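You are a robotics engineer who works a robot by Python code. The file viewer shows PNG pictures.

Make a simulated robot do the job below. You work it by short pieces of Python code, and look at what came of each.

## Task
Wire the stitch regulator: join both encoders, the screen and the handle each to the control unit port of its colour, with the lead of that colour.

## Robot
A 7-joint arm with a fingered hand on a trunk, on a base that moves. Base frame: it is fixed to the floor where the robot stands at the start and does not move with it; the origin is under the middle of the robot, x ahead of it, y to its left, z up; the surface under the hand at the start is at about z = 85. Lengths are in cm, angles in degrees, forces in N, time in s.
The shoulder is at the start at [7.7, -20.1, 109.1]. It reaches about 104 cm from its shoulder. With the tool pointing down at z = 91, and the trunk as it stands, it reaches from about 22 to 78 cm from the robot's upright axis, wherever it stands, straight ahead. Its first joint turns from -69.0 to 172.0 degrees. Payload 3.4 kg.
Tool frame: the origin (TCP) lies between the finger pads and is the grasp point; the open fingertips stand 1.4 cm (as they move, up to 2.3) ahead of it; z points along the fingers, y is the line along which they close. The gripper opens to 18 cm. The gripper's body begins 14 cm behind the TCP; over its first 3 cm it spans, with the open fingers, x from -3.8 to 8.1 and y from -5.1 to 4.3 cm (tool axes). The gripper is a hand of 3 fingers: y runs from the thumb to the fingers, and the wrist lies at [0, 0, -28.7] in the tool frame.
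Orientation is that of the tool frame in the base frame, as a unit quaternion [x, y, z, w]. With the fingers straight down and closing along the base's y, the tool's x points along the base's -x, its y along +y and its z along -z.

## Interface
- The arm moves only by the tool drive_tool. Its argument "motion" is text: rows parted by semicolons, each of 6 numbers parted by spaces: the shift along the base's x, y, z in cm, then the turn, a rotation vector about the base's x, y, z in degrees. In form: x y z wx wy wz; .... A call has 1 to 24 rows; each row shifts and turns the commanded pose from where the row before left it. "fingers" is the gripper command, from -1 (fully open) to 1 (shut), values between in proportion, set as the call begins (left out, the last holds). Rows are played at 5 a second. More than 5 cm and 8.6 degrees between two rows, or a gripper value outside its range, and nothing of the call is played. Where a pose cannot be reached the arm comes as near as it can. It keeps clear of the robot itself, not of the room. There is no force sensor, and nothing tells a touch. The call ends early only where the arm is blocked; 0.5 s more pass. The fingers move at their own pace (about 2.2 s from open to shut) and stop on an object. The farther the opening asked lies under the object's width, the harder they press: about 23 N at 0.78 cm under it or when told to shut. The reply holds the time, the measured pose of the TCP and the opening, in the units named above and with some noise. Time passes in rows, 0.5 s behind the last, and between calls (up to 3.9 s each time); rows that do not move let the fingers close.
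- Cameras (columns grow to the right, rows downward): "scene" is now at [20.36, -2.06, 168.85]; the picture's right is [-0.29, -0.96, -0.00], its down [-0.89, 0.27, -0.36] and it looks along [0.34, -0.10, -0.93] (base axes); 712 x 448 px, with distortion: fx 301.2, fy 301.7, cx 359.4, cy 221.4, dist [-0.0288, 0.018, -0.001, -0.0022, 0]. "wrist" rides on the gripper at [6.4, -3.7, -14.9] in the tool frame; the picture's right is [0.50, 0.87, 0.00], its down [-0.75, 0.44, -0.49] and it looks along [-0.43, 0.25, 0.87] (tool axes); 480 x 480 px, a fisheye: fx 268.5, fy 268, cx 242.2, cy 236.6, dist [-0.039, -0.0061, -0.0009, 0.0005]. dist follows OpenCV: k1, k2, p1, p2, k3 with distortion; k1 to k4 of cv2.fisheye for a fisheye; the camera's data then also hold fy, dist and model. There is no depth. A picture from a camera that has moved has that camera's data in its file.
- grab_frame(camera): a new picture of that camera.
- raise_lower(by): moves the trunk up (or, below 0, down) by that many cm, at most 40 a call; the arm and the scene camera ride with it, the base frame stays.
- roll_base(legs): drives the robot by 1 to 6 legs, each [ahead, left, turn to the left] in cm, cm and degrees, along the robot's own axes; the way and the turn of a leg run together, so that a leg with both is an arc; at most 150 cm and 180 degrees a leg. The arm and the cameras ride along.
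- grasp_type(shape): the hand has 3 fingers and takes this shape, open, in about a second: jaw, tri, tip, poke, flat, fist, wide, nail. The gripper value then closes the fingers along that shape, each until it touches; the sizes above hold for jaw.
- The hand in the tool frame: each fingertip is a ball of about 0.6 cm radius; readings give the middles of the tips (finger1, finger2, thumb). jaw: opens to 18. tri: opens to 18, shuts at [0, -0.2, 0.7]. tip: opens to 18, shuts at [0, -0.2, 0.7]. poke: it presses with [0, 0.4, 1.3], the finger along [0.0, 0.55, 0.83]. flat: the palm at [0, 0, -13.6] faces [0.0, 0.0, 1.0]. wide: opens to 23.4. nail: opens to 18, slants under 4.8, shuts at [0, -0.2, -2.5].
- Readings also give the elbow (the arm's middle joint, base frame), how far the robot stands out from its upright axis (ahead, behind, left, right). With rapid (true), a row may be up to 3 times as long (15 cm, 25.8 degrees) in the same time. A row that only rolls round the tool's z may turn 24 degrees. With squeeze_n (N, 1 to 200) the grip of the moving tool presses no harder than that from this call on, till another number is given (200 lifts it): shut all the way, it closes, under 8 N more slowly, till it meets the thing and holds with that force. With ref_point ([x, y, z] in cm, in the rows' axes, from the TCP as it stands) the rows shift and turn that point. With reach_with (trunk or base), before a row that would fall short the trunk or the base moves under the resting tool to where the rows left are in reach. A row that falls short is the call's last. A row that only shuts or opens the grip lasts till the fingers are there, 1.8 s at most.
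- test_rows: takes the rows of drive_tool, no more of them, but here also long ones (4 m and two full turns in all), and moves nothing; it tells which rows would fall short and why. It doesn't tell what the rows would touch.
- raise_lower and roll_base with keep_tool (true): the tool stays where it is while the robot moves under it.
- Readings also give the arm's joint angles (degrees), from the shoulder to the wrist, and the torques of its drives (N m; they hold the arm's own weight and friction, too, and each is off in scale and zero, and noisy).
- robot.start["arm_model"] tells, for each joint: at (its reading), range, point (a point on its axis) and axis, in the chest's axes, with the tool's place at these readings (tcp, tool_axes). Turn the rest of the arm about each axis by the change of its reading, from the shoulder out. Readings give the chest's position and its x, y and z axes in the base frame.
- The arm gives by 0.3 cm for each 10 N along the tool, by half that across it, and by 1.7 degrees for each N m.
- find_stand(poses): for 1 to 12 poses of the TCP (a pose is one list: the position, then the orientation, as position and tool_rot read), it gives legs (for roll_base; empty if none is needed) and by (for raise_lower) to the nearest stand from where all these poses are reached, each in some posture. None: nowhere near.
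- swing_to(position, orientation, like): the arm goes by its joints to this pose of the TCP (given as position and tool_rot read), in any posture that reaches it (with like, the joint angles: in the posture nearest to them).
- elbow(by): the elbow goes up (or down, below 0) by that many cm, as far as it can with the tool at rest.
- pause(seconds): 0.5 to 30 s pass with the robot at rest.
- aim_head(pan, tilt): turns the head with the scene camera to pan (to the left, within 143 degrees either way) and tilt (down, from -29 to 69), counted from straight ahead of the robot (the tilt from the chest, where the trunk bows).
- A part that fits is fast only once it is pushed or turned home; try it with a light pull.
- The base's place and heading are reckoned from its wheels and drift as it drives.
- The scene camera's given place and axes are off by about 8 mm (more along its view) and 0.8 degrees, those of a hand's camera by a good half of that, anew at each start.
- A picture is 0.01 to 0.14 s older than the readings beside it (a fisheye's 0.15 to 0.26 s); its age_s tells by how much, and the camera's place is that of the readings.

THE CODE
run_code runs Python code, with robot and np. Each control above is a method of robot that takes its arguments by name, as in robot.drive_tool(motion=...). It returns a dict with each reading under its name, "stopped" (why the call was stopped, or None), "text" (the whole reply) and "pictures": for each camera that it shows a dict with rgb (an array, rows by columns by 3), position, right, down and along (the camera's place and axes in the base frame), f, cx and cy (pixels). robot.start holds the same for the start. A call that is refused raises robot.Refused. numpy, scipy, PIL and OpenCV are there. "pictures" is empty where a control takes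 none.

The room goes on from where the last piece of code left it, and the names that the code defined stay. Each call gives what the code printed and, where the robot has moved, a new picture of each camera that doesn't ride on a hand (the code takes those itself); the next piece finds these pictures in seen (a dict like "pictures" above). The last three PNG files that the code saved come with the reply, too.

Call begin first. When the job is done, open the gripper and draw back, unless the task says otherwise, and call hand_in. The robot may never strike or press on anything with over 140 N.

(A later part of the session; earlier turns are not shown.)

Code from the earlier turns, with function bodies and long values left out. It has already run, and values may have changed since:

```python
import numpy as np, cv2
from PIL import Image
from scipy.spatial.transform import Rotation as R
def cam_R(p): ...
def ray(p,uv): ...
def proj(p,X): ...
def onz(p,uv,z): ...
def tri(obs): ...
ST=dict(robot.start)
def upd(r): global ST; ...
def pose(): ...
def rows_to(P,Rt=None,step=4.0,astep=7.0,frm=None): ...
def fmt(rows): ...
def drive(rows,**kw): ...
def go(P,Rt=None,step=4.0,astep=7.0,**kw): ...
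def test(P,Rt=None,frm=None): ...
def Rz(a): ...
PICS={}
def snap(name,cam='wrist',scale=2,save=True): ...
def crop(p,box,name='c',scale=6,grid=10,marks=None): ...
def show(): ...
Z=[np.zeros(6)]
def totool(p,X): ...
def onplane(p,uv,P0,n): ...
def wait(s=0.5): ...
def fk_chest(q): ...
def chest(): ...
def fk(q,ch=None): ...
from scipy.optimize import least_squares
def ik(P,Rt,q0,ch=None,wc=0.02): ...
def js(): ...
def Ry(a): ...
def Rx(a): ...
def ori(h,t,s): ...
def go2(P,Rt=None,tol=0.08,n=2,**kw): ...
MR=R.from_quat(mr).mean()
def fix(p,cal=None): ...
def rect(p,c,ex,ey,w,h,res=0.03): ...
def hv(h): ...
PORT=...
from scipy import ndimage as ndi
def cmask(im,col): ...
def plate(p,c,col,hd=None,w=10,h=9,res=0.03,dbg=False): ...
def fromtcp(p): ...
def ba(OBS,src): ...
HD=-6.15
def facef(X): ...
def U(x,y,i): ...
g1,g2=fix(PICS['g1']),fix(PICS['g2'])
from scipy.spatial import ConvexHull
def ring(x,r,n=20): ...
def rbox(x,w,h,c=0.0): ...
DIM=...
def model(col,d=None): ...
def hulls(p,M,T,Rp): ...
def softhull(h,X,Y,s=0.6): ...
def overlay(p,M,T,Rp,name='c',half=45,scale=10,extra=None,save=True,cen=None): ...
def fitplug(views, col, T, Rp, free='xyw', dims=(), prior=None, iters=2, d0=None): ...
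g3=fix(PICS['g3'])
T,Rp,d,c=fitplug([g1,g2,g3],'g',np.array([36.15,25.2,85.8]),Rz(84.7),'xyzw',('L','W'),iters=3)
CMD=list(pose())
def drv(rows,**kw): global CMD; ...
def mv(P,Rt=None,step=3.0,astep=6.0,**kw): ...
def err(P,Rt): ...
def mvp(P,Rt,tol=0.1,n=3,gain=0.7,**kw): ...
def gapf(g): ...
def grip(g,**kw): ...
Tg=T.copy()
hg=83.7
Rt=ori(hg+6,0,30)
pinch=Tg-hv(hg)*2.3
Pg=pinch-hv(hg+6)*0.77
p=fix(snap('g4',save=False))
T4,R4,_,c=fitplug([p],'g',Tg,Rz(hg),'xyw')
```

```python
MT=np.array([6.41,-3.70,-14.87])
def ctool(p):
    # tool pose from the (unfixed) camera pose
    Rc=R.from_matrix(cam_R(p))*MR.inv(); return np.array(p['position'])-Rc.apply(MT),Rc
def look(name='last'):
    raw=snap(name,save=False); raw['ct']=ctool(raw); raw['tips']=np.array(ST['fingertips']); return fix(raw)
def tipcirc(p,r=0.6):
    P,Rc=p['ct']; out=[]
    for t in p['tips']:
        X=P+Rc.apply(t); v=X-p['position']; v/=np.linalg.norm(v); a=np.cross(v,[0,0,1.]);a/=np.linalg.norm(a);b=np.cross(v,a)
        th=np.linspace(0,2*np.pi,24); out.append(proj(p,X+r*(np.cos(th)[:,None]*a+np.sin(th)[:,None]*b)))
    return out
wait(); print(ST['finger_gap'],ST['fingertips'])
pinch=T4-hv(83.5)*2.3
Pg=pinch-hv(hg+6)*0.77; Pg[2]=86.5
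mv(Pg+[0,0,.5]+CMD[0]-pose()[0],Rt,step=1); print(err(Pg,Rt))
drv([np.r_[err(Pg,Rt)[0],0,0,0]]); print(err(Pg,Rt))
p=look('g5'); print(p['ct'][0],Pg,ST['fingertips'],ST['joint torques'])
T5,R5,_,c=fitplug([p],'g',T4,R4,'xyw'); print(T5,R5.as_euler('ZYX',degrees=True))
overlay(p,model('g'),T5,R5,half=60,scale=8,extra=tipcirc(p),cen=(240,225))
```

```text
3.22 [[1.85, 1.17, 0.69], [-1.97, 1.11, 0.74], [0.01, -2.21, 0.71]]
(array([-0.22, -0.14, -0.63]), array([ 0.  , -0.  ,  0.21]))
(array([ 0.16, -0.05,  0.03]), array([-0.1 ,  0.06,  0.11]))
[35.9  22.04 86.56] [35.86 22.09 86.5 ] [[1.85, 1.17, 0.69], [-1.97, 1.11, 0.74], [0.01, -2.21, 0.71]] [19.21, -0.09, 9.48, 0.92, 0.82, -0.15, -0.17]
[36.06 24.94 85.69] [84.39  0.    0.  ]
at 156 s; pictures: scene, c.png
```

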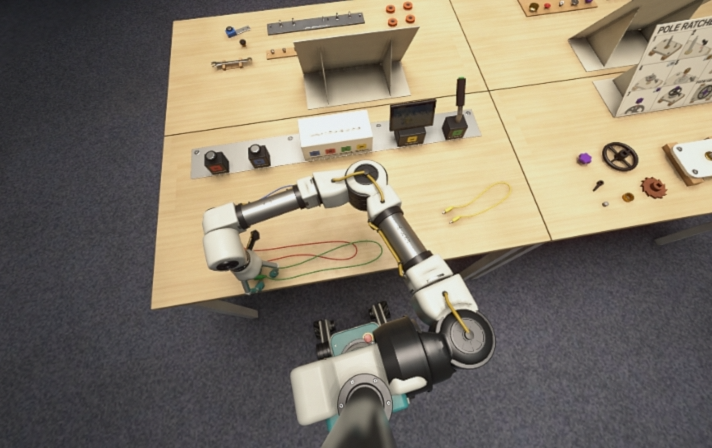

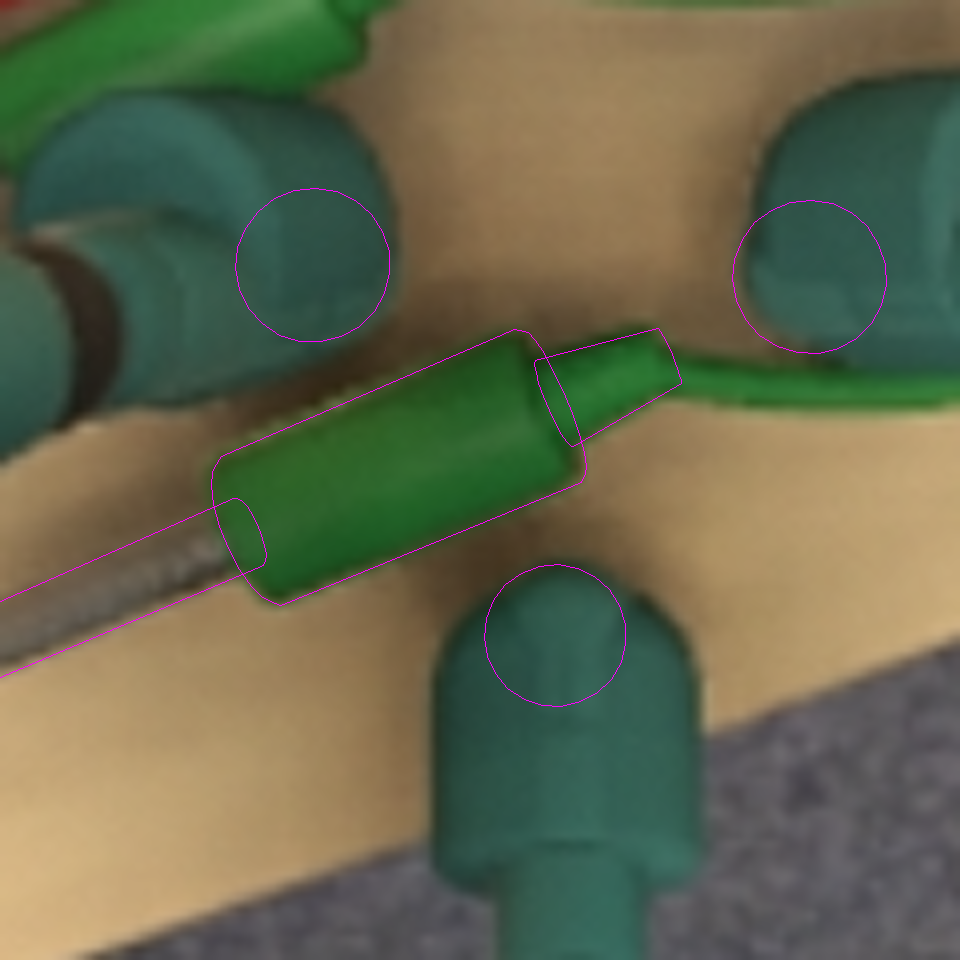

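```python
drv([np.r_[0,0,-.12,0,0,0]])
ims=[]
for g in [2.3,1.7,1.1]:
    grip(g,squeeze_n=25); wait(.5); p=look(); print(g,ST['finger_gap'],ST['fingertips'],ST['position'],p['ct'][0])
    ims.append(overlay(p,model('g'),T5,R5,half=60,scale=4,extra=tipcirc(p),cen=(235,225),save=False))
Image.fromarray(np.hstack(ims)).save('a.png')
```

```text
2.3 1.56 [[0.85, 0.56, 0.55], [-0.97, 0.61, 0.56], [-0.08, -1.24, 0.6]] [35.67, 22.15, 86.32] [35.84 21.98 86.34]
1.7 1.81 [[1.3, 0.73, 0.72], [-1.36, 0.59, 0.66], [-0.04, -1.47, 0.7]] [35.68, 22.04, 86.32] [35.83 21.99 86.38]
1.1 0.85 [[0.62, 0.21, 0.58], [-0.69, 0.65, 0.68], [0.0, -0.99, 0.7]] [35.88, 22.11, 86.42] [35.87 21.99 86.34]
at 161 s; pictures: scene, a.png
```

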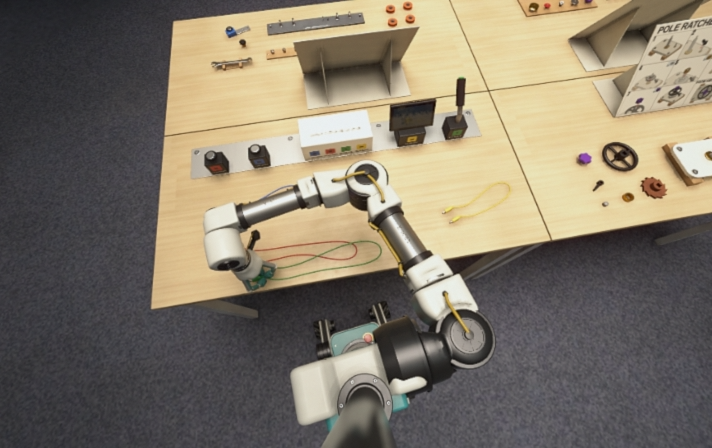

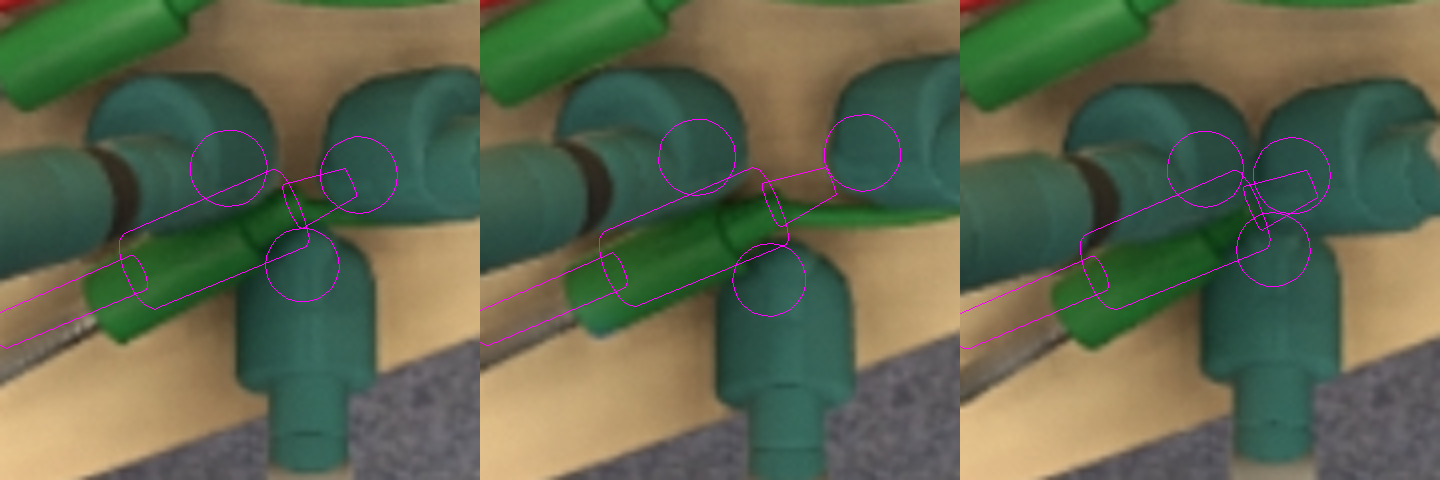

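```python
grip(3.3); wait(.5); print(ST['finger_gap'],ST['fingertips'])
mv(CMD[0]+[0,0,3],step=1.5)
def rho(): t=np.array(ST['fingertips']); return np.round(np.hypot(t[:,0],t[:,1]),2),np.round(t[:,2],2)
for sq in [200,8]:
  for g in [3.3,2.3,1.7,1.1,3.3,1.1]:
    grip(g,squeeze_n=sq); out=[(ST['t'],ST['finger_gap'],rho()[0].tolist())]
    for i in range(3):
        wait(.5); out.append((ST['finger_gap'],rho()[0].tolist()))
    print(sq,g,round(g/2+.6,2),out)
```

```text
3.21 [[1.9, 1.06, 0.69], [-1.92, 1.16, 0.69], [-0.06, -2.21, 0.62]]
200 3.3 2.25 [(164.3, 3.41, [2.25, 2.28, 2.34]), (3.41, [2.25, 2.28, 2.34]), (3.41, [2.25, 2.28, 2.34]), (3.41, [2.25, 2.28, 2.34])]
200 2.3 1.75 [(166.7, 2.17, [1.47, 1.46, 1.6]), (2.24, [1.65, 1.83, 1.79]), (2.24, [1.65, 1.83, 1.79]), (2.24, [1.65, 1.83, 1.79])]
200 1.7 1.45 [(169.2, 1.6, [1.33, 1.49, 1.5]), (1.61, [1.33, 1.49, 1.5]), (1.61, [1.33, 1.49, 1.5]), (1.61, [1.33, 1.49, 1.5])]
200 1.1 1.15 [(171.8, 1.07, [1.14, 1.18, 1.21]), (1.06, [1.14, 1.18, 1.21]), (1.06, [1.14, 1.18, 1.21]), (1.06, [1.14, 1.18, 1.21])]
200 3.3 2.25 [(174.0, 3.11, [2.18, 2.22, 2.28]), (3.11, [2.18, 2.22, 2.28]), (3.11, [2.18, 2.22, 2.28]), (3.11, [2.18, 2.22, 2.28])]
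200 1.1 1.15 [(176.8, 1.1, [0.74, 0.84, 0.87]), (1.13, [1.2, 1.23, 1.21]), (1.13, [1.2, 1.23, 1.21]), (1.13, [1.2, 1.23, 1.21])]
8 3.3 2.25 [(179.0, 3.31, [2.24, 2.29, 2.31]), (3.31, [2.24, 2.29, 2.31]), (3.31, [2.24, 2.29, 2.31]), (3.31, [2.24, 2.29, 2.31])]
8 2.3 1.75 [(181.6, 2.11, [1.81, 1.73, 1.84]), (2.09, [1.81, 1.84, 1.84]), (2.09, [1.81, 1.84, 1.84]), (2.09, [1.81, 1.84, 1.84])]
8 1.7 1.45 [(183.8, 1.59, [1.45, 1.38, 1.4]), (1.65, [1.45, 1.52, 1.4]), (1.65, [1.45, 1.52, 1.4]), (1.65, [1.45, 1.52, 1.4])]
8 1.1 1.15 [(186.2, 1.16, [1.09, 1.13, 1.13]), (1.15, [1.09, 1.13, 1.13]), (1.15, [1.09, 1.13, 1.13]), (1.15, [1.09, 1.13, 1.13])]
8 3.3 2.25 [(188.5, 3.32, [2.24, 2.35, 2.28]), (3.32, [2.24, 2.35, 2.28]), (3.32, [2.24, 2.35, 2.28]), (3.32, [2.24, 2.35, 2.28])]
8 1.1 1.15 [(191.4, 0.9, [0.78, 0.81, 0.88]), (1.11, [1.18, 1.17, 1.24]), (1.11, [1.18, 1.17, 1.24]), (1.11, [1.18, 1.17, 1.24])]
at 193 s; pictures: scene
```

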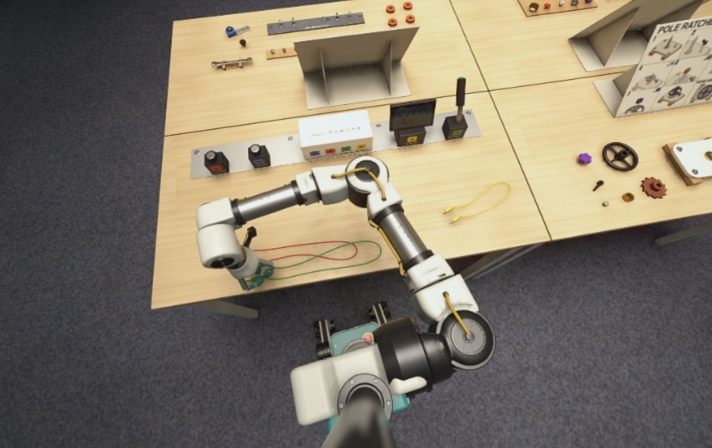

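```python
grip(5,squeeze_n=200); wait(.5)
p=look('g6')
T6,R6,_,c=fitplug([p],'g',np.array([35.9,26.4,85.69]),Rz(90),'xyw',iters=4); print(T6,R6.as_euler('ZYX',degrees=True))
overlay(p,model('g'),T6,R6,half=80,scale=6)
qq=np.array(ST['joint angles'])
for sp in [90,210]:
  for P,h in [([36,24,86.5],90),([36,24,95],90),([50,0,95],40),([66,-14,90],HD),([62,-55,90],HD),([40,-42,86.5],100)]:
    print(sp,P,*ik(np.array(P),ori(h,52,sp),qq))
```

```text
[35.77 25.79 85.69] [90.77  0.    0.  ]
90 [36, 24, 86.5] [  62.06   26.22  -78.69  112.96 -109.2    45.81  -11.09] 0.00032679910192972867 0.0026091714255692387 [ 34.78 -34.11 100.23]
90 [36, 24, 95] [  75.08   25.9   -79.43  116.63 -102.44   47.24   -2.8 ] 0.0003559682719988434 0.002385154712570306 [ 38.24 -33.89 107.57]
90 [50, 0, 95] [  64.56   54.22  -61.79  135.38 -131.08   61.97   39.86] 0.001753383583977869 0.010357598952518497 [ 26.34 -49.49 107.89]
90 [66, -14, 90] [  94.48   44.25  -99.53  116.25 -146.85   75.65   89.7 ] 0.000750827417550956 0.0075298796577606825 [ 33.83 -44.49 118.43]
90 [62, -55, 90] [  27.54   92.85  -39.     96.66 -110.94   24.19   27.03] 0.00037540367382784894 0.004010460302344922 [  6.39 -58.44 119.76]
90 [40, -42, 86.5] [  47.85   83.23  -67.79   71.77  -40.6    91.67 -123.05] 0.0006549080683194051 0.004539043172899857 [ 10.1  -57.77 114.28]
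210 [36, 24, 86.5] [  84.08   26.45 -113.43  129.74   32.46  -28.38  100.39] 0.006658254481185647 0.01135264252965867 [ 39.03 -34.42 111.26]
210 [36, 24, 95] [  96.8    26.71 -110.9   135.27   43.17  -28.53  103.27] 0.007766749181238647 0.015347374375923074 [ 39.79 -34.53 119.28]
210 [50, 0, 95] [  67.33   54.76  -64.8   135.4  -131.16   60.85  -78.62] 0.0017766748271886852 0.01024504385864075 [ 26.59 -49.67 108.95]
210 [66, -14, 90] [  96.16   43.82 -101.58  116.19 -146.41   75.03  -29.06] 0.0007197785979980733 0.0072426008335214525 [ 34.   -44.28 119.2 ]
210 [62, -55, 90] [  23.67   93.1   -35.41   96.66 -110.95   23.9   -92.66] 0.00022753213342944465 0.00307986654819029 [  6.45 -58.43 119.94]
210 [40, -42, 86.5] [ 55.53  83.64 -76.83  71.94 -39.26  90.96 116.18] 0.0005511876552658932 0.004133944748222158 [ 10.26 -57.81 114.83]
at 194 s; pictures: scene, c.png
```

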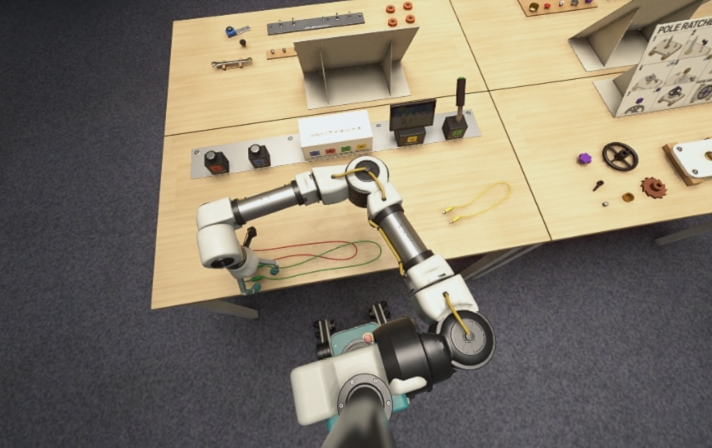

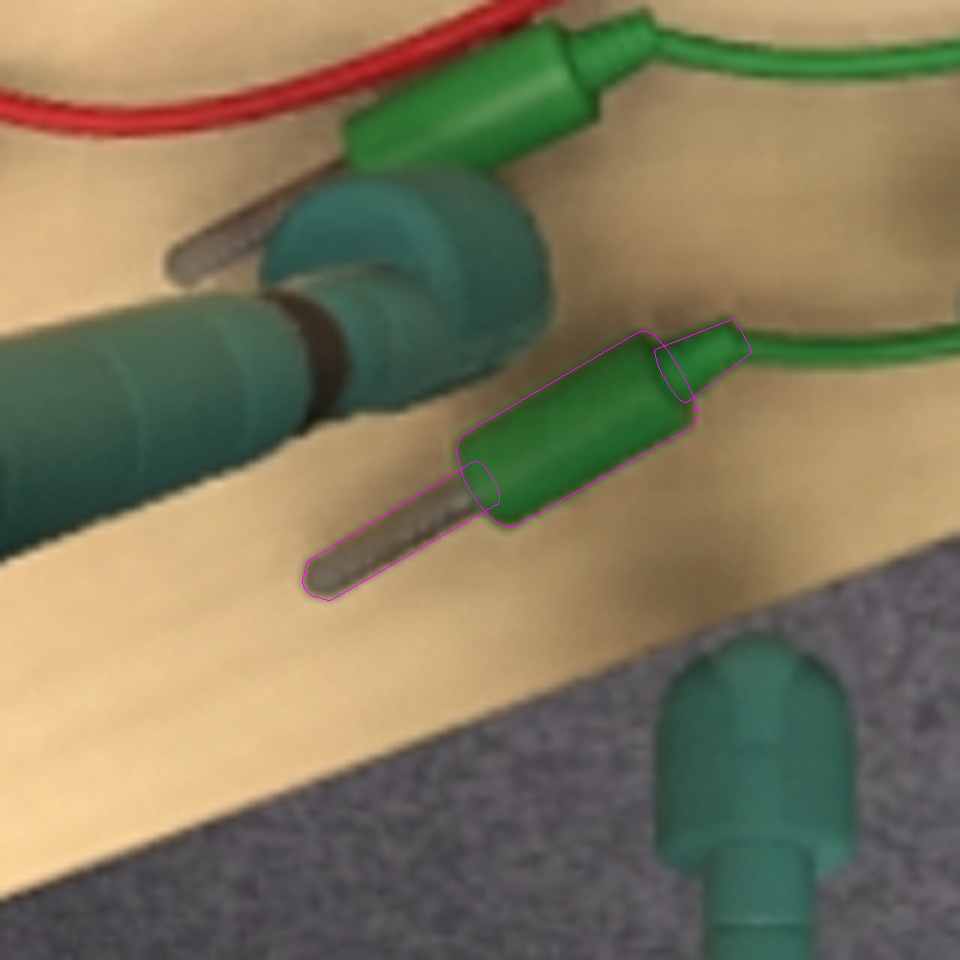

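```python
TH=52; SP=90
def pinch_tool(rho_): return np.array([0,0.5*rho_,0.7])
def tcp_for(pinch,Rt,rho_=1.5): return np.array(pinch)-Rt.apply(pinch_tool(rho_))
mv(CMD[0]+[0,0,4])
hg=90.8; Rt=ori(hg,TH,SP)
pinch=T6-hv(hg)*1.9; pinch[2]=85.68
Pg=tcp_for(pinch,Rt); print(Pg)
mv(Pg+[0,0,7],Rt,fingers=gapf(3.0)); js()
print(mvp(Pg+[0,0,1.8],Rt)); wait(.5); js()
p=look('g7'); print(p['ct'][0],ST['fingertips'])
T7,R7,_,c=fitplug([p],'g',T6,R6,'xyw'); print(T7,R7.as_euler('ZYX',degrees=True))
overlay(p,model('g'),T7,R7,half=80,scale=6,extra=tipcirc(p),cen=(245,205))
```

```text
[35.8 23.8 86.7]
[35.83, 23.55, 93.73] [77.1, 26.0, -83.8, 116.7, -102.6, 43.9, -2.2] [38.76, -34.03, 108.8] [2.57, -0.33, 119.26]
(array([-0.15, -0.06, -0.06]), array([-0.21,  0.15,  0.23]))
[35.89, 23.86, 88.48] [71.9, 26.4, -86.6, 114.2, -106.7, 40.1, -5.7] [37.43, -33.97, 105.6] [2.58, -0.31, 119.26]
[36.09 23.63 88.57] [[1.74, 1.07, 0.73], [-1.91, 1.07, 0.84], [0.0, -2.19, 0.68]]
[35.91 25.83 85.69] [90.72  0.    0.  ]
at 202 s; pictures: scene, c.png
```

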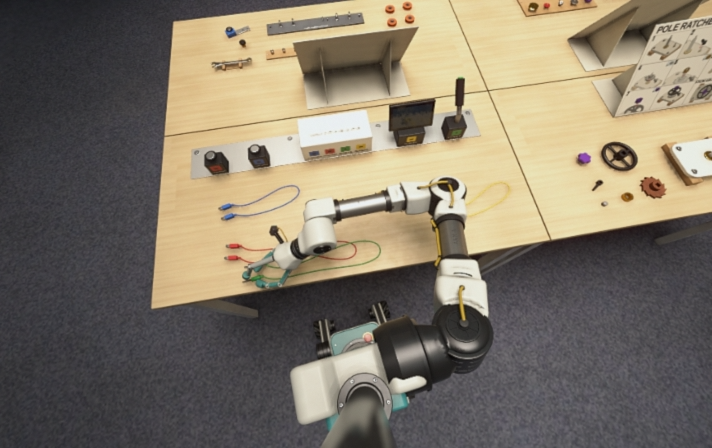

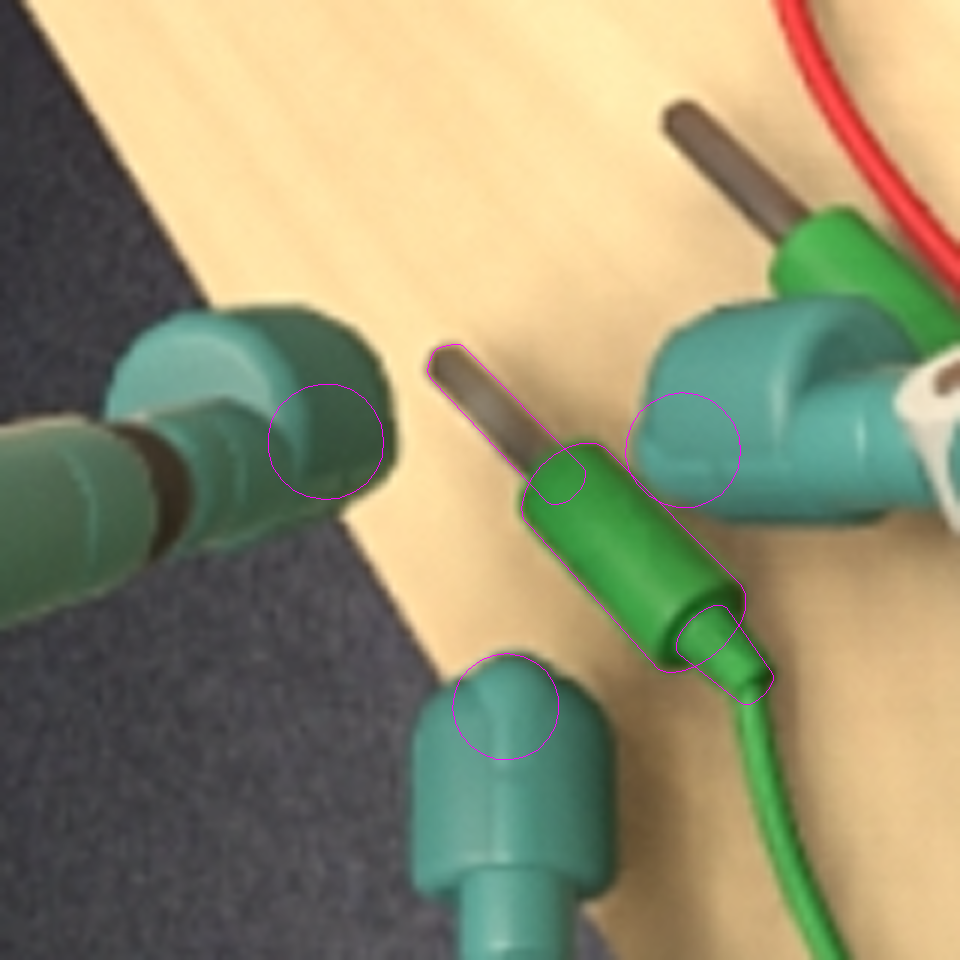

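```python
def cpose():
    r=robot.grab_frame(camera='wrist'); return ctool(r['pictures']['wrist'])
def servo(P,Rt,tol=0.08,n=3,gain=0.75,verbose=False):
    for i in range(n+1):
        p,Rc=cpose(); e=np.array(P)-p; w=np.degrees((Rt*Rc.inv()).as_rotvec())
        if verbose: print(' servo',e,w)
        if i==n or (np.linalg.norm(e)<tol and np.linalg.norm(w)<0.6): break
        g=1.0 if np.linalg.norm(e)>0.5 else gain
        k=int(max(1,np.ceil(np.linalg.norm(e)/1.0),np.ceil(np.linalg.norm(w)/4)))
        drv([np.r_[e*g,w*(np.linalg.norm(w)>0.5)]/k]*k)
    return e,w
pinch=T7-hv(hg)*1.9; pinch[2]=85.72
Pg=tcp_for(pinch,Rt)
print(servo(Pg+[0,0,.6],Rt,n=2)); wait(.5)
ims=[]
def shot(col,T,Rp,half=60,scale=4,cen=(245,205)):
    p=look(); print('ct',p['ct'][0],'gap',ST['finger_gap'],rho(),ST['joint torques'])
    ims.append(overlay(p,model(col),T,Rp,half=half,scale=scale,extra=tipcirc(p),cen=cen,save=False)); return p
shot('g',T7,R7)
print(servo(Pg,Rt,n=1)); wait(.5)
shot('g',T7,R7)
grip(1.3,squeeze_n=15); wait(.5)
p=shot('g',T7,R7)
Image.fromarray(np.hstack(ims)).save('a.png')
```

```text
(array([ 0.09, -0.01, -0.11]), array([-0.1 , -0.13, -0.24]))
ct [35.85 23.85 87.49] gap 2.97 (array([2.13, 2.19, 2.19]), array([0.7 , 0.84, 0.68])) [17.34, 1.22, 6.82, 1.78, 0.43, 0.37, -0.03]
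(array([ 0.01,  0.06, -0.18]), array([-0.15, -0.01, -0.34]))
ct [35.9  23.81 86.92] gap 3.0 (array([2.03, 2.05, 2.19]), array([0.6 , 0.72, 0.68])) [16.03, 1.72, 6.18, 1.2, 0.03, 0.62, -0.1]
ct [35.97 23.91 86.68] gap 1.25 (array([1.31, 1.28, 1.49]), array([0.81, 0.82, 0.82])) [17.61, 0.87, 8.01, 3.75, 0.91, -0.35, -0.19]
at 207 s; pictures: scene, a.png
```

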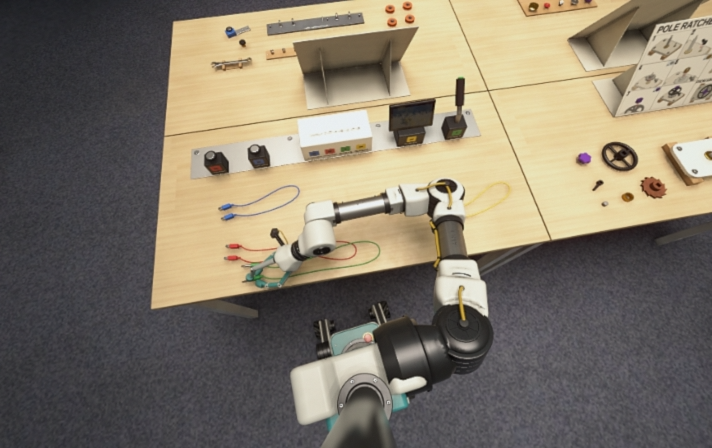

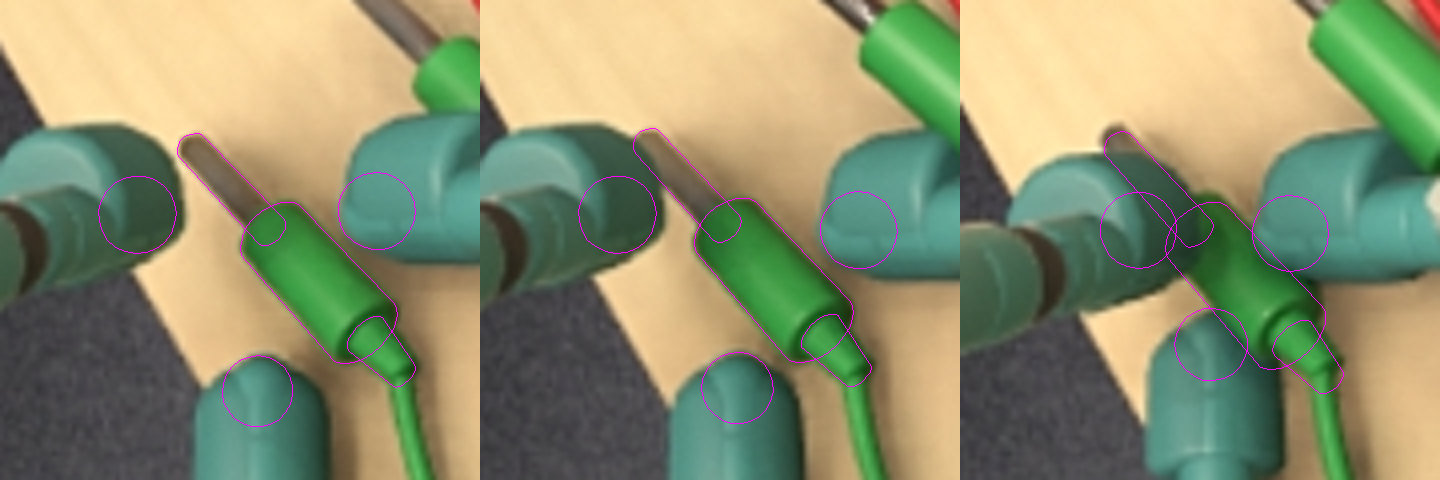

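```python
P0,R0=p['ct']; Tin=R0.inv().apply(T7-P0); Rin=R0.inv()*R7
ims=[]
def shotin(col,**kw):
    p=look(); P,Rc=p['ct']; print('ct',P,'gap',ST['finger_gap'],rho(),ST['joint torques'])
    ims.append(overlay(p,model(col),P+Rc.apply(Tin),Rc*Rin,half=kw.get('half',60),scale=kw.get('scale',4),extra=tipcirc(p),cen=kw.get('cen',(245,205)),save=False)); return p
mv(CMD[0]+[0,0,1],step=.5); wait(.5); shotin('g')
mv(CMD[0]+[0,0,3],step=.8); wait(.5); shotin('g')
wait(2); shotin('g')
Image.fromarray(np.hstack(ims)).save('a.png')
```

```text
ct [36.09 23.97 87.63] gap 1.32 (array([1.42, 1.34, 1.3 ]), array([0.77, 0.68, 0.8 ])) [18.09, -0.21, 8.96, 3.51, 0.97, -0.78, -0.19]
ct [36.31 23.81 90.42] gap 1.18 (array([1.26, 1.44, 1.3 ]), array([0.75, 0.79, 0.8 ])) [18.38, 0.74, 9.01, 3.26, 0.91, -0.79, -0.16]
ct [36.31 23.81 90.41] gap 1.32 (array([1.36, 1.24, 1.3 ]), array([0.67, 0.7 , 0.8 ])) [18.16, 0.17, 9.24, 3.02, 0.9, -0.76, -0.17]
at 213 s; pictures: scene, a.png
```

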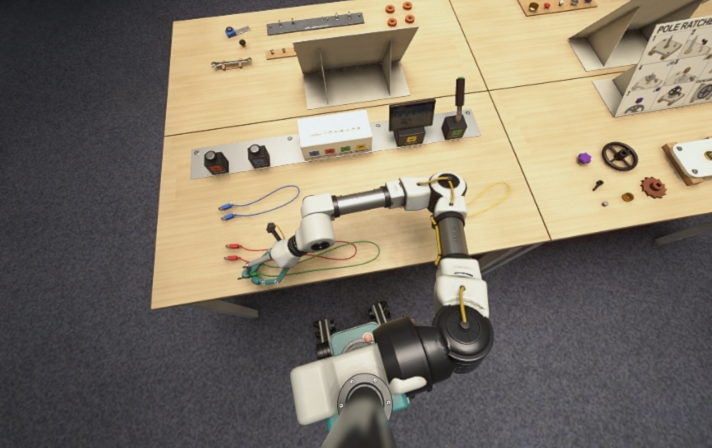

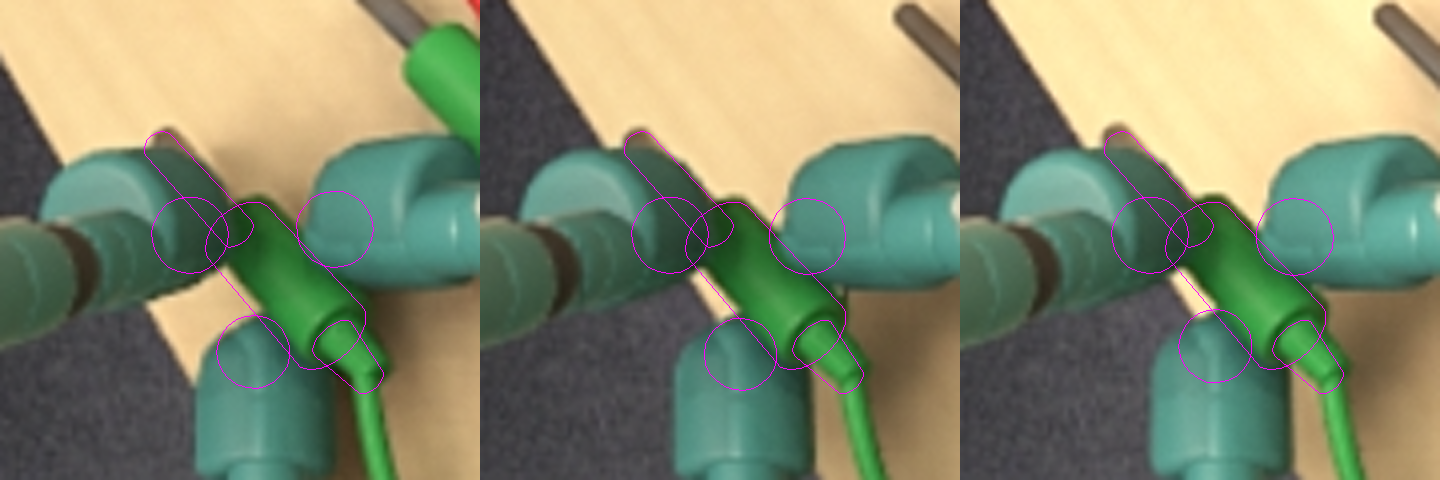

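```python
mv(CMD[0]+[0,0,-3],step=1); ims=[]
for g in [0.9,0.5]:
    grip(g,squeeze_n=15); wait(1); shotin('g')
wait(2); p=shotin('g')
Image.fromarray(np.hstack(ims)).save('a.png')
```

```text
ct [36.08 23.86 87.3 ] gap 1.01 (array([1.3 , 1.23, 1.12]), array([0.8 , 0.78, 0.73])) [18.08, -0.02, 8.92, 3.32, 0.96, -0.77, -0.2]
ct [36.09 23.86 87.34] gap 0.65 (array([1.07, 0.92, 0.95]), array([0.72, 0.66, 0.78])) [17.61, 0.03, 7.91, 3.15, 0.83, -0.17, -0.16]
ct [36.19 23.97 87.41] gap 0.58 (array([1.05, 0.92, 0.95]), array([0.8 , 0.66, 0.78])) [17.52, 0.47, 8.02, 2.99, 0.84, -0.11, -0.12]
at 220 s; pictures: scene, a.png
```

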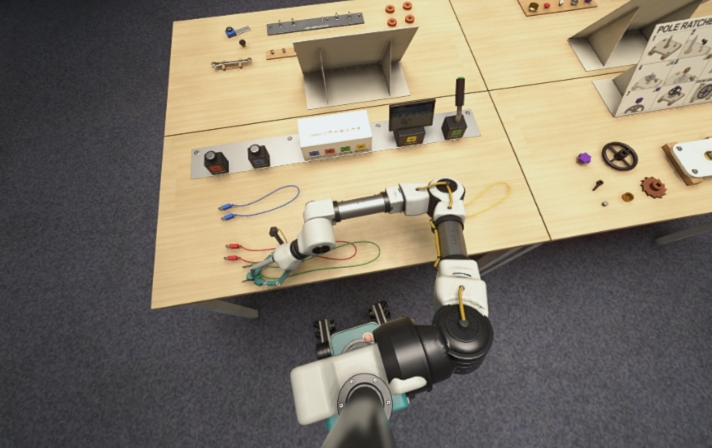

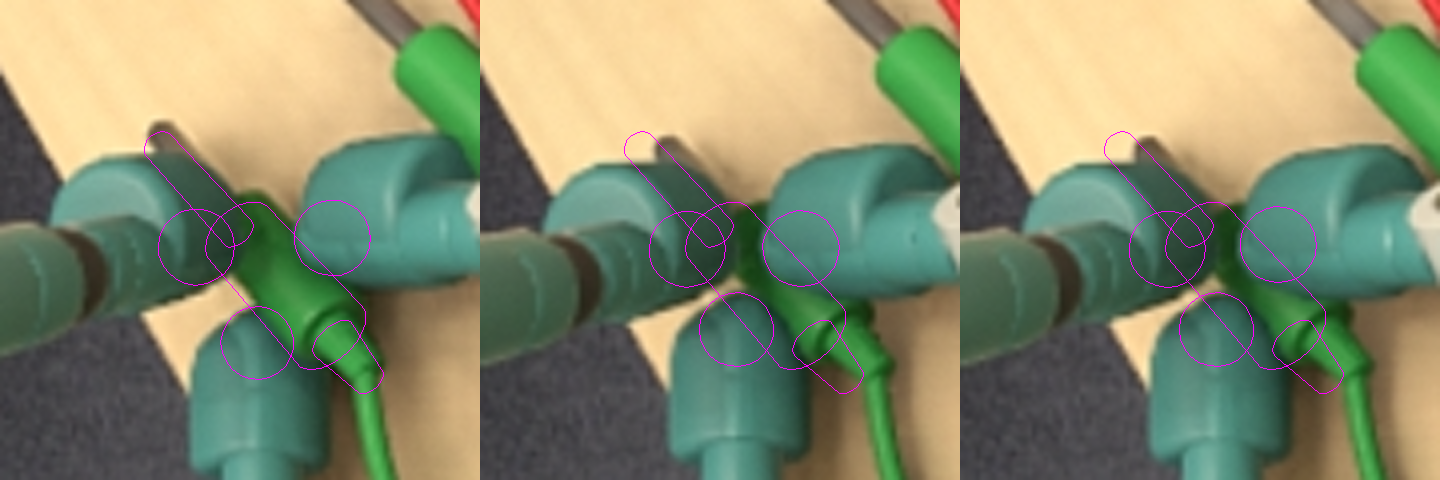

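```python
TZ=85.0
def find(col,T,h,z,roll=0,iters=4,save=True):
    wait(.5); p=look(); T=np.array(T,float); T[2]=z
    Tn,Rn,_,c=fitplug([p],col,T,Rz(h)*Rx(roll),'xyw',iters=iters)
    hn=np.degrees(np.arctan2(*Rn.apply([1,0,0])[[1,0]]))
    print('find',Tn,round(hn,1),round(c,1))
    ims.append(overlay(p,model(col),Tn,Rn,half=60,scale=4,extra=tipcirc(p),save=False))
    return Tn,hn
def out(name='a'):
    n=len(ims); k=min(n,3); L=ims+[np.zeros_like(ims[0])]*((-n)%k)
    L=[cv2.resize(i,(ims[0].shape[1],ims[0].shape[0])) for i in L]
    Image.fromarray(np.vstack([np.hstack(L[i:i+k]) for i in range(0,len(L),k)])).save(name+'.png')
ims=[]
grip(3.0); mv(CMD[0]+[0,0,1.2],step=1)
Tn,hn=find('g',T7,hg,85.69)
out()
```

```text
find [36.   25.97 85.69] 90.5 33.7
at 222 s; pictures: scene, a.png
```

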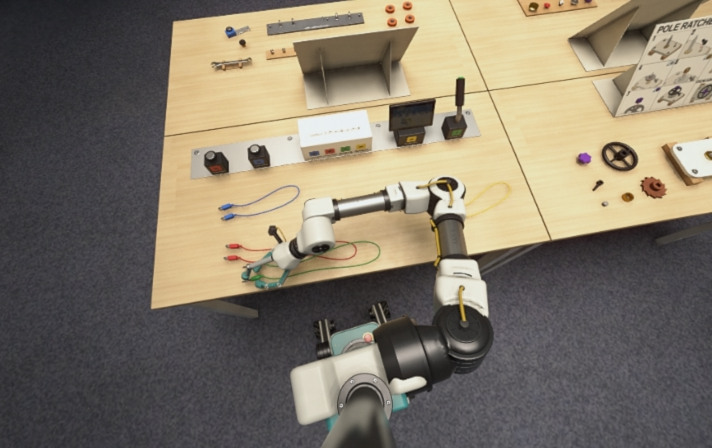

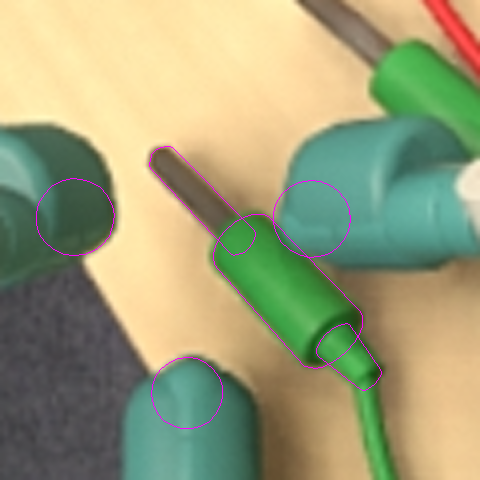

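```python
def pick(col,Tn,hn,back,th,gopen,gclose,zp,rho_,sq=15,sp=90):
    global Tin,Rin
    Rt=ori(hn,th,sp); pinch=Tn-hv(hn)*back; pinch[2]=zp
    Pg=tcp_for(pinch,Rt,rho_)
    if abs(ST['finger_gap']-gopen)>0.3: grip(gopen)
    servo(Pg+[0,0,.9],Rt,n=2)
    print('down',servo(Pg,Rt,n=1))
    grip(gclose,squeeze_n=sq); wait(.5)
    p=shot(col,Tn,Rz(hn))
    P0,R0=p['ct']; Tin=R0.inv().apply(Tn-P0); Rin=R0.inv()*Rz(hn)
    return p
ims=[]
p=pick('g',Tn,hn,1.9,55,2.8,1.05,85.62,1.35)
mv(CMD[0]+[0,0,1],step=.5); wait(.5); shotin('g')
mv(CMD[0]+[0,0,3],step=.8); wait(1.5); p=shotin('g')
out()
```

```text
down (array([-0.01,  0.17, -0.07]), array([ 0.2 , -0.1 , -0.12]))
ct [35.93 23.74 86.6 ] gap 1.04 (array([1.19, 1.18, 0.8 ]), array([0.76, 0.68, 0.61])) [18.1, 0.81, 8.46, 4.11, 0.94, -0.69, -0.17]
ct [35.99 23.97 87.63] gap 1.05 (array([1.4 , 1.36, 1.08]), array([0.83, 0.86, 0.71])) [17.7, 0.07, 8.8, 3.9, 0.98, -0.85, -0.17]
ct [36.05 23.7  90.64] gap 1.03 (array([1.23, 1.29, 1.08]), array([0.71, 0.76, 0.71])) [18.0, 0.18, 8.98, 3.65, 0.94, -0.8, -0.17]
at 232 s; pictures: scene, a.png
```

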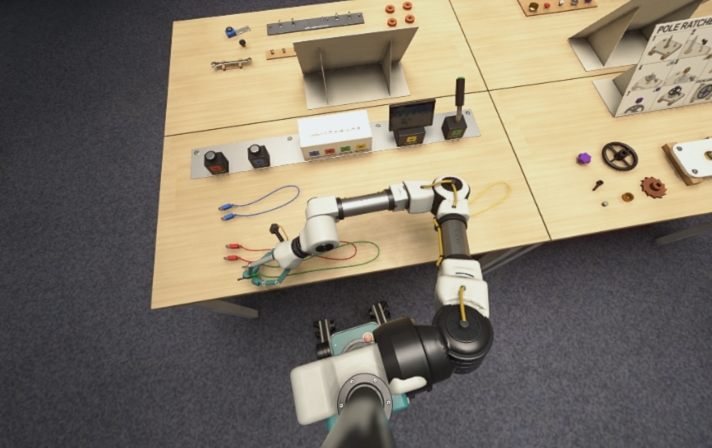

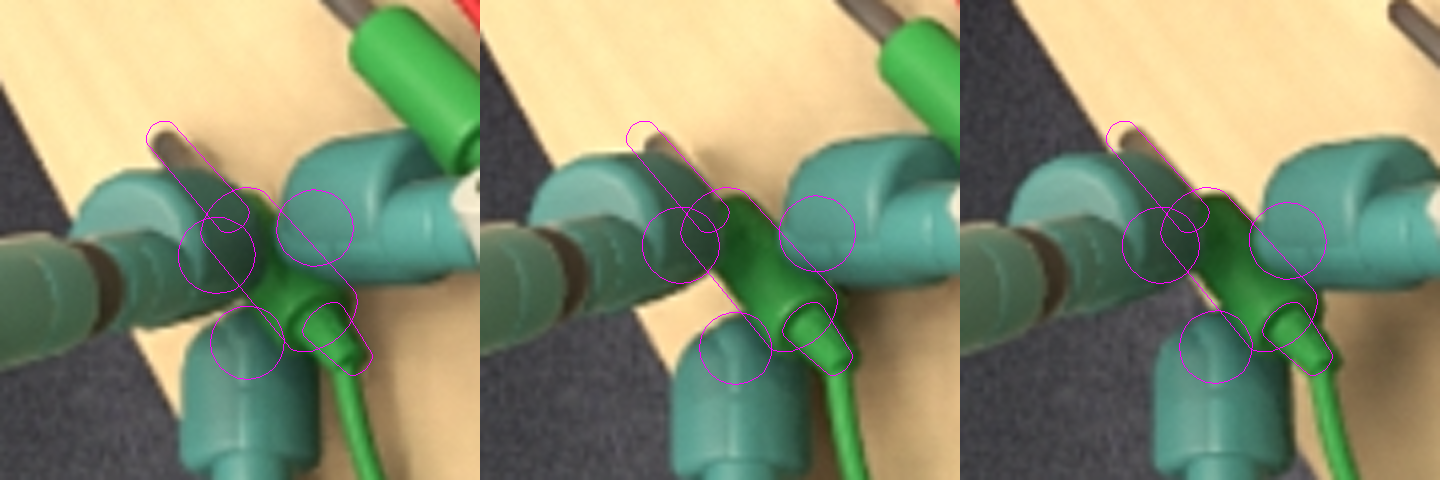

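```python
def plug_now(p=None):
    P,Rc=cpose() if p is None else p['ct']; return P+Rc.apply(Tin),Rc*Rin
def tool_for(T,Rp):
    Rt=Rp*Rin.inv(); return np.array(T)-Rt.apply(Tin),Rt
qq=np.array(ST['joint angles'])
path=[([39,22,94],80),([46,10,98],50),([52,-8,98],15),([55,-28,97],HD),([57,-45,95],HD)]
for T,h in path:
    P,Rt=tool_for(T,Rz(h)); qq,*e=ik(P,Rt,qq); print(qq,e)
for T,h in path[:3]:
    mv(*tool_for(T,Rz(h)),step=2,astep=4); js()
wait(.5); ims=[]; p=shotin('g',scale=8); out()
```

```text
[  68.76   32.89  -73.78  123.21 -112.66   48.29    6.76] [np.float64(0.0006785790852465444), np.float64(0.004440170820999721), array([ 35.21, -38.46, 105.16])]
[  73.62   44.32  -67.53  138.84 -130.36   64.22   44.33] [np.float64(0.00219021940906531), np.float64(0.012157060014876339), array([ 32.28, -44.92, 109.68])]
[ 110.74   53.19 -101.74  144.   -135.76   73.04   85.93] [np.float64(0.5816681676958355), np.float64(2.235106452864213), array([ 28.83, -49.09, 125.59])]
[  71.43   79.54  -64.25  142.99 -141.39   75.76   72.94] [np.float64(0.002927958913088552), np.float64(0.015618081453820171), array([ 13.74, -57.47, 116.41])]
[  70.02  100.57  -72.36  124.99 -131.24   39.69   53.19] [np.float64(0.0011179159748781478), np.float64(0.008671037697404415), array([  0.84, -58.54, 121.47])]
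[38.69, 19.62, 95.03] [75.3, 33.6, -80.0, 123.7, -112.7, 43.8, 11.2] [36.32, -39.06, 108.46] [2.59, -0.35, 119.06]
[44.47, 8.26, 98.89] [74.3, 44.0, -68.0, 139.3, -130.7, 64.5, 45.5] [32.71, -44.91, 110.01] [2.55, -0.42, 118.97]
drv: off [  3.33 -10.41  -0.04] at its end (1 is at the shoulder); short by 1.0 cm and 2.0 degrees)
joints allow a turn about the tool's z of: [130.0, -230.0]
trunk travel left (down, up): [-29.7, 24.5]
robot x, y, heading: [-0.15, -0.05, -0.2]
stands out: [48.7, 25.6, 23.8, 55.3]
chest position: [2.54, -0.45, 118.98]
chest axes: [[0.997, 0.0003, -0.0771], [0.0, 1.0, 0.004], [0.0771, -0.004, 0.997]]
head pan, tilt: [-16.6, 68.8]
[46.49, 1.93, 98.95] [73.7, 48.6, -65.6, 144.1, -135.8, 73.6, 56.0] [30.66, -46.9, 110.18] [2.54, -0.45, 118.98]
ct [46.71  1.93 98.87] gap 1.06 (array([1.32, 1.2 , 1.08]), array([0.83, 0.7 , 0.71])) [14.27, 3.31, 7.14, 0.77, 0.04, -0.49, -0.19]
at 238 s; pictures: scene, a.png
```

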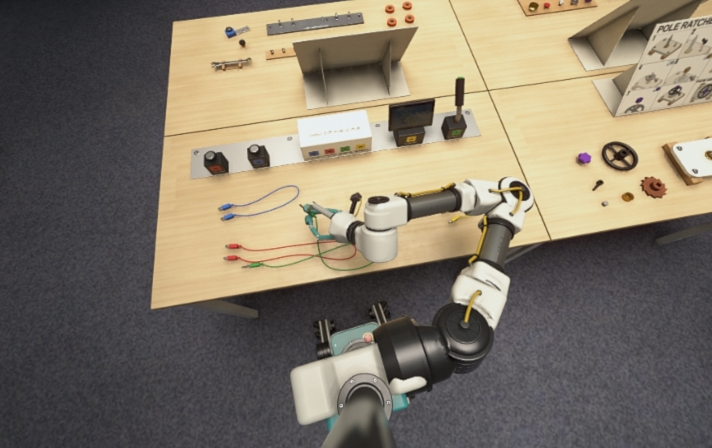

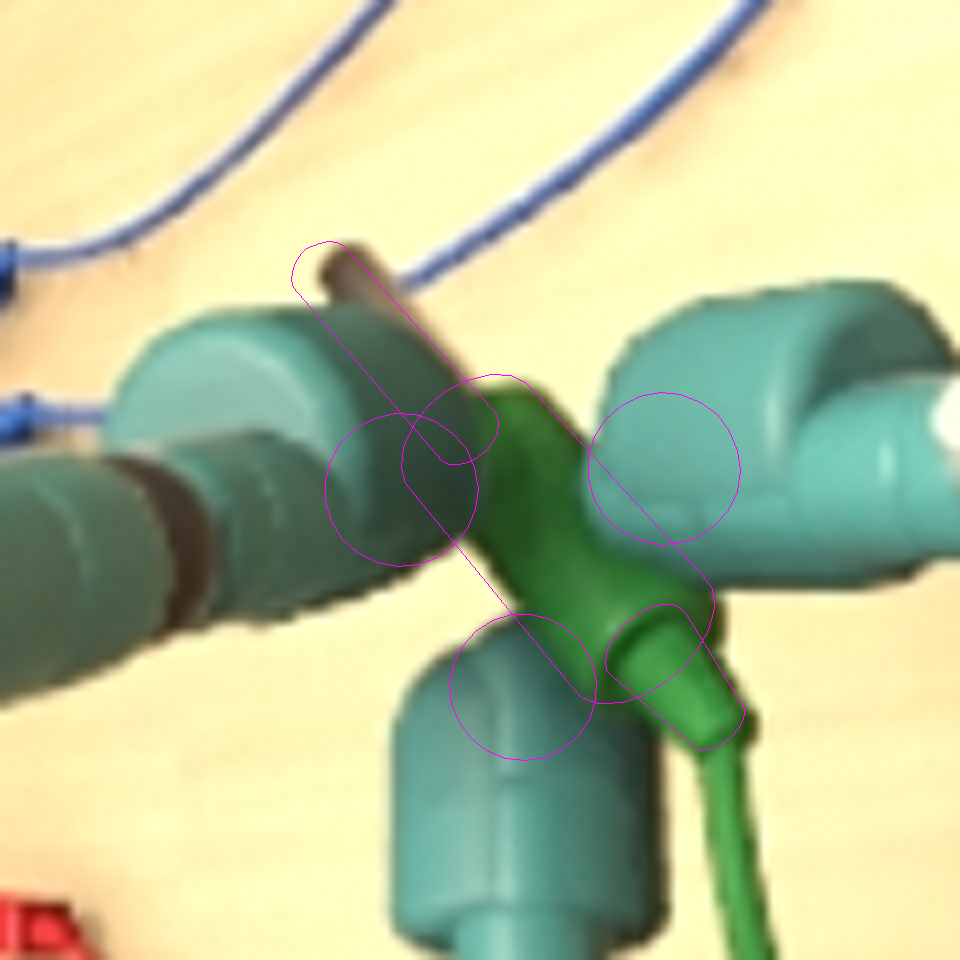

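```python
def roll(legs,**kw):
    global CMD
    r=upd(robot.roll_base(legs=legs,**kw)); wait(.5); CMD=list(pose()); print(ST['robot x, y, heading']); js(); return r
def plan(poses,ch=None):
    qq=np.array(ST['joint angles'])
    for P,Rt in poses:
        qq,*e=ik(np.array(P),Rt,qq,ch); print(np.round(P,1),np.round(qq),np.round(e[0],2),np.round(e[1],1),e[2])
roll([[-10,0,0]],keep_tool=True)
path=[([54,-8,97],15),([56,-25,97],HD)]
plan([tool_for(T,Rz(h)) for T,h in path])
for T,h in path:
    mv(*tool_for(T,Rz(h)),step=2,astep=4); js()
c,C=chest()
for dy in [-15,-25,-32]: plan([tool_for(PORT['gH']-hv(HD)*2,Rz(HD))],(c+[0,dy,0],C))
wait(.5); ims=[]; p=shotin('g',scale=8); out(); snap('w')
```

```text
[-9.97, -0.14, -0.3]
[47.19, 1.88, 98.87] [74.8, 47.7, -66.6, 127.1, -130.8, 62.5, 43.8] [21.19, -46.78, 111.03] [-6.9, -0.45, 118.97]
[51.8 -8.5 97.9] [  87.   53.  -81.  127. -140.   68.   66.] 0.0 0.0 [ 19.97 -49.3  116.13]
[ 53.8 -24.7  97.9] [  89.   65.  -83.  126. -142.   73.   73.] 0.0 0.0 [ 13.69 -53.85 117.55]
[51.89, -8.58, 97.8] [72.5, 52.1, -64.3, 127.8, -141.3, 72.8, 57.5] [19.16, -48.57, 110.58] [-6.91, -0.5, 118.99]
[53.93, -24.96, 98.18] [69.8, 63.8, -60.2, 126.7, -143.7, 77.9, 65.2] [12.91, -53.22, 112.36] [-6.98, -0.48, 119.04]
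[ 63.2 -54.8  90.4] [  62.   69.  -61.   99. -138.   47.   48.] 0.0 0.0 [  9.13 -70.31 111.42]
[ 63.2 -54.8  90.4] [  75.   61.  -76.  105. -147.   57.   64.] 0.0 0.0 [ 14.85 -77.56 112.57]
[ 63.2 -54.8  90.4] [  85.   53.  -88.  107. -149.   63.   74.] 0.0 0.0 [ 19.8  -81.22 114.65]
ct [ 54.12 -25.15  98.05] gap 0.98 (array([1.27, 1.17, 1.08]), array([0.8 , 0.66, 0.71])) [14.23, 5.02, 8.81, 0.86, -0.04, -0.35, -0.18]
at 247 s; pictures: scene, a.png, w.png
```

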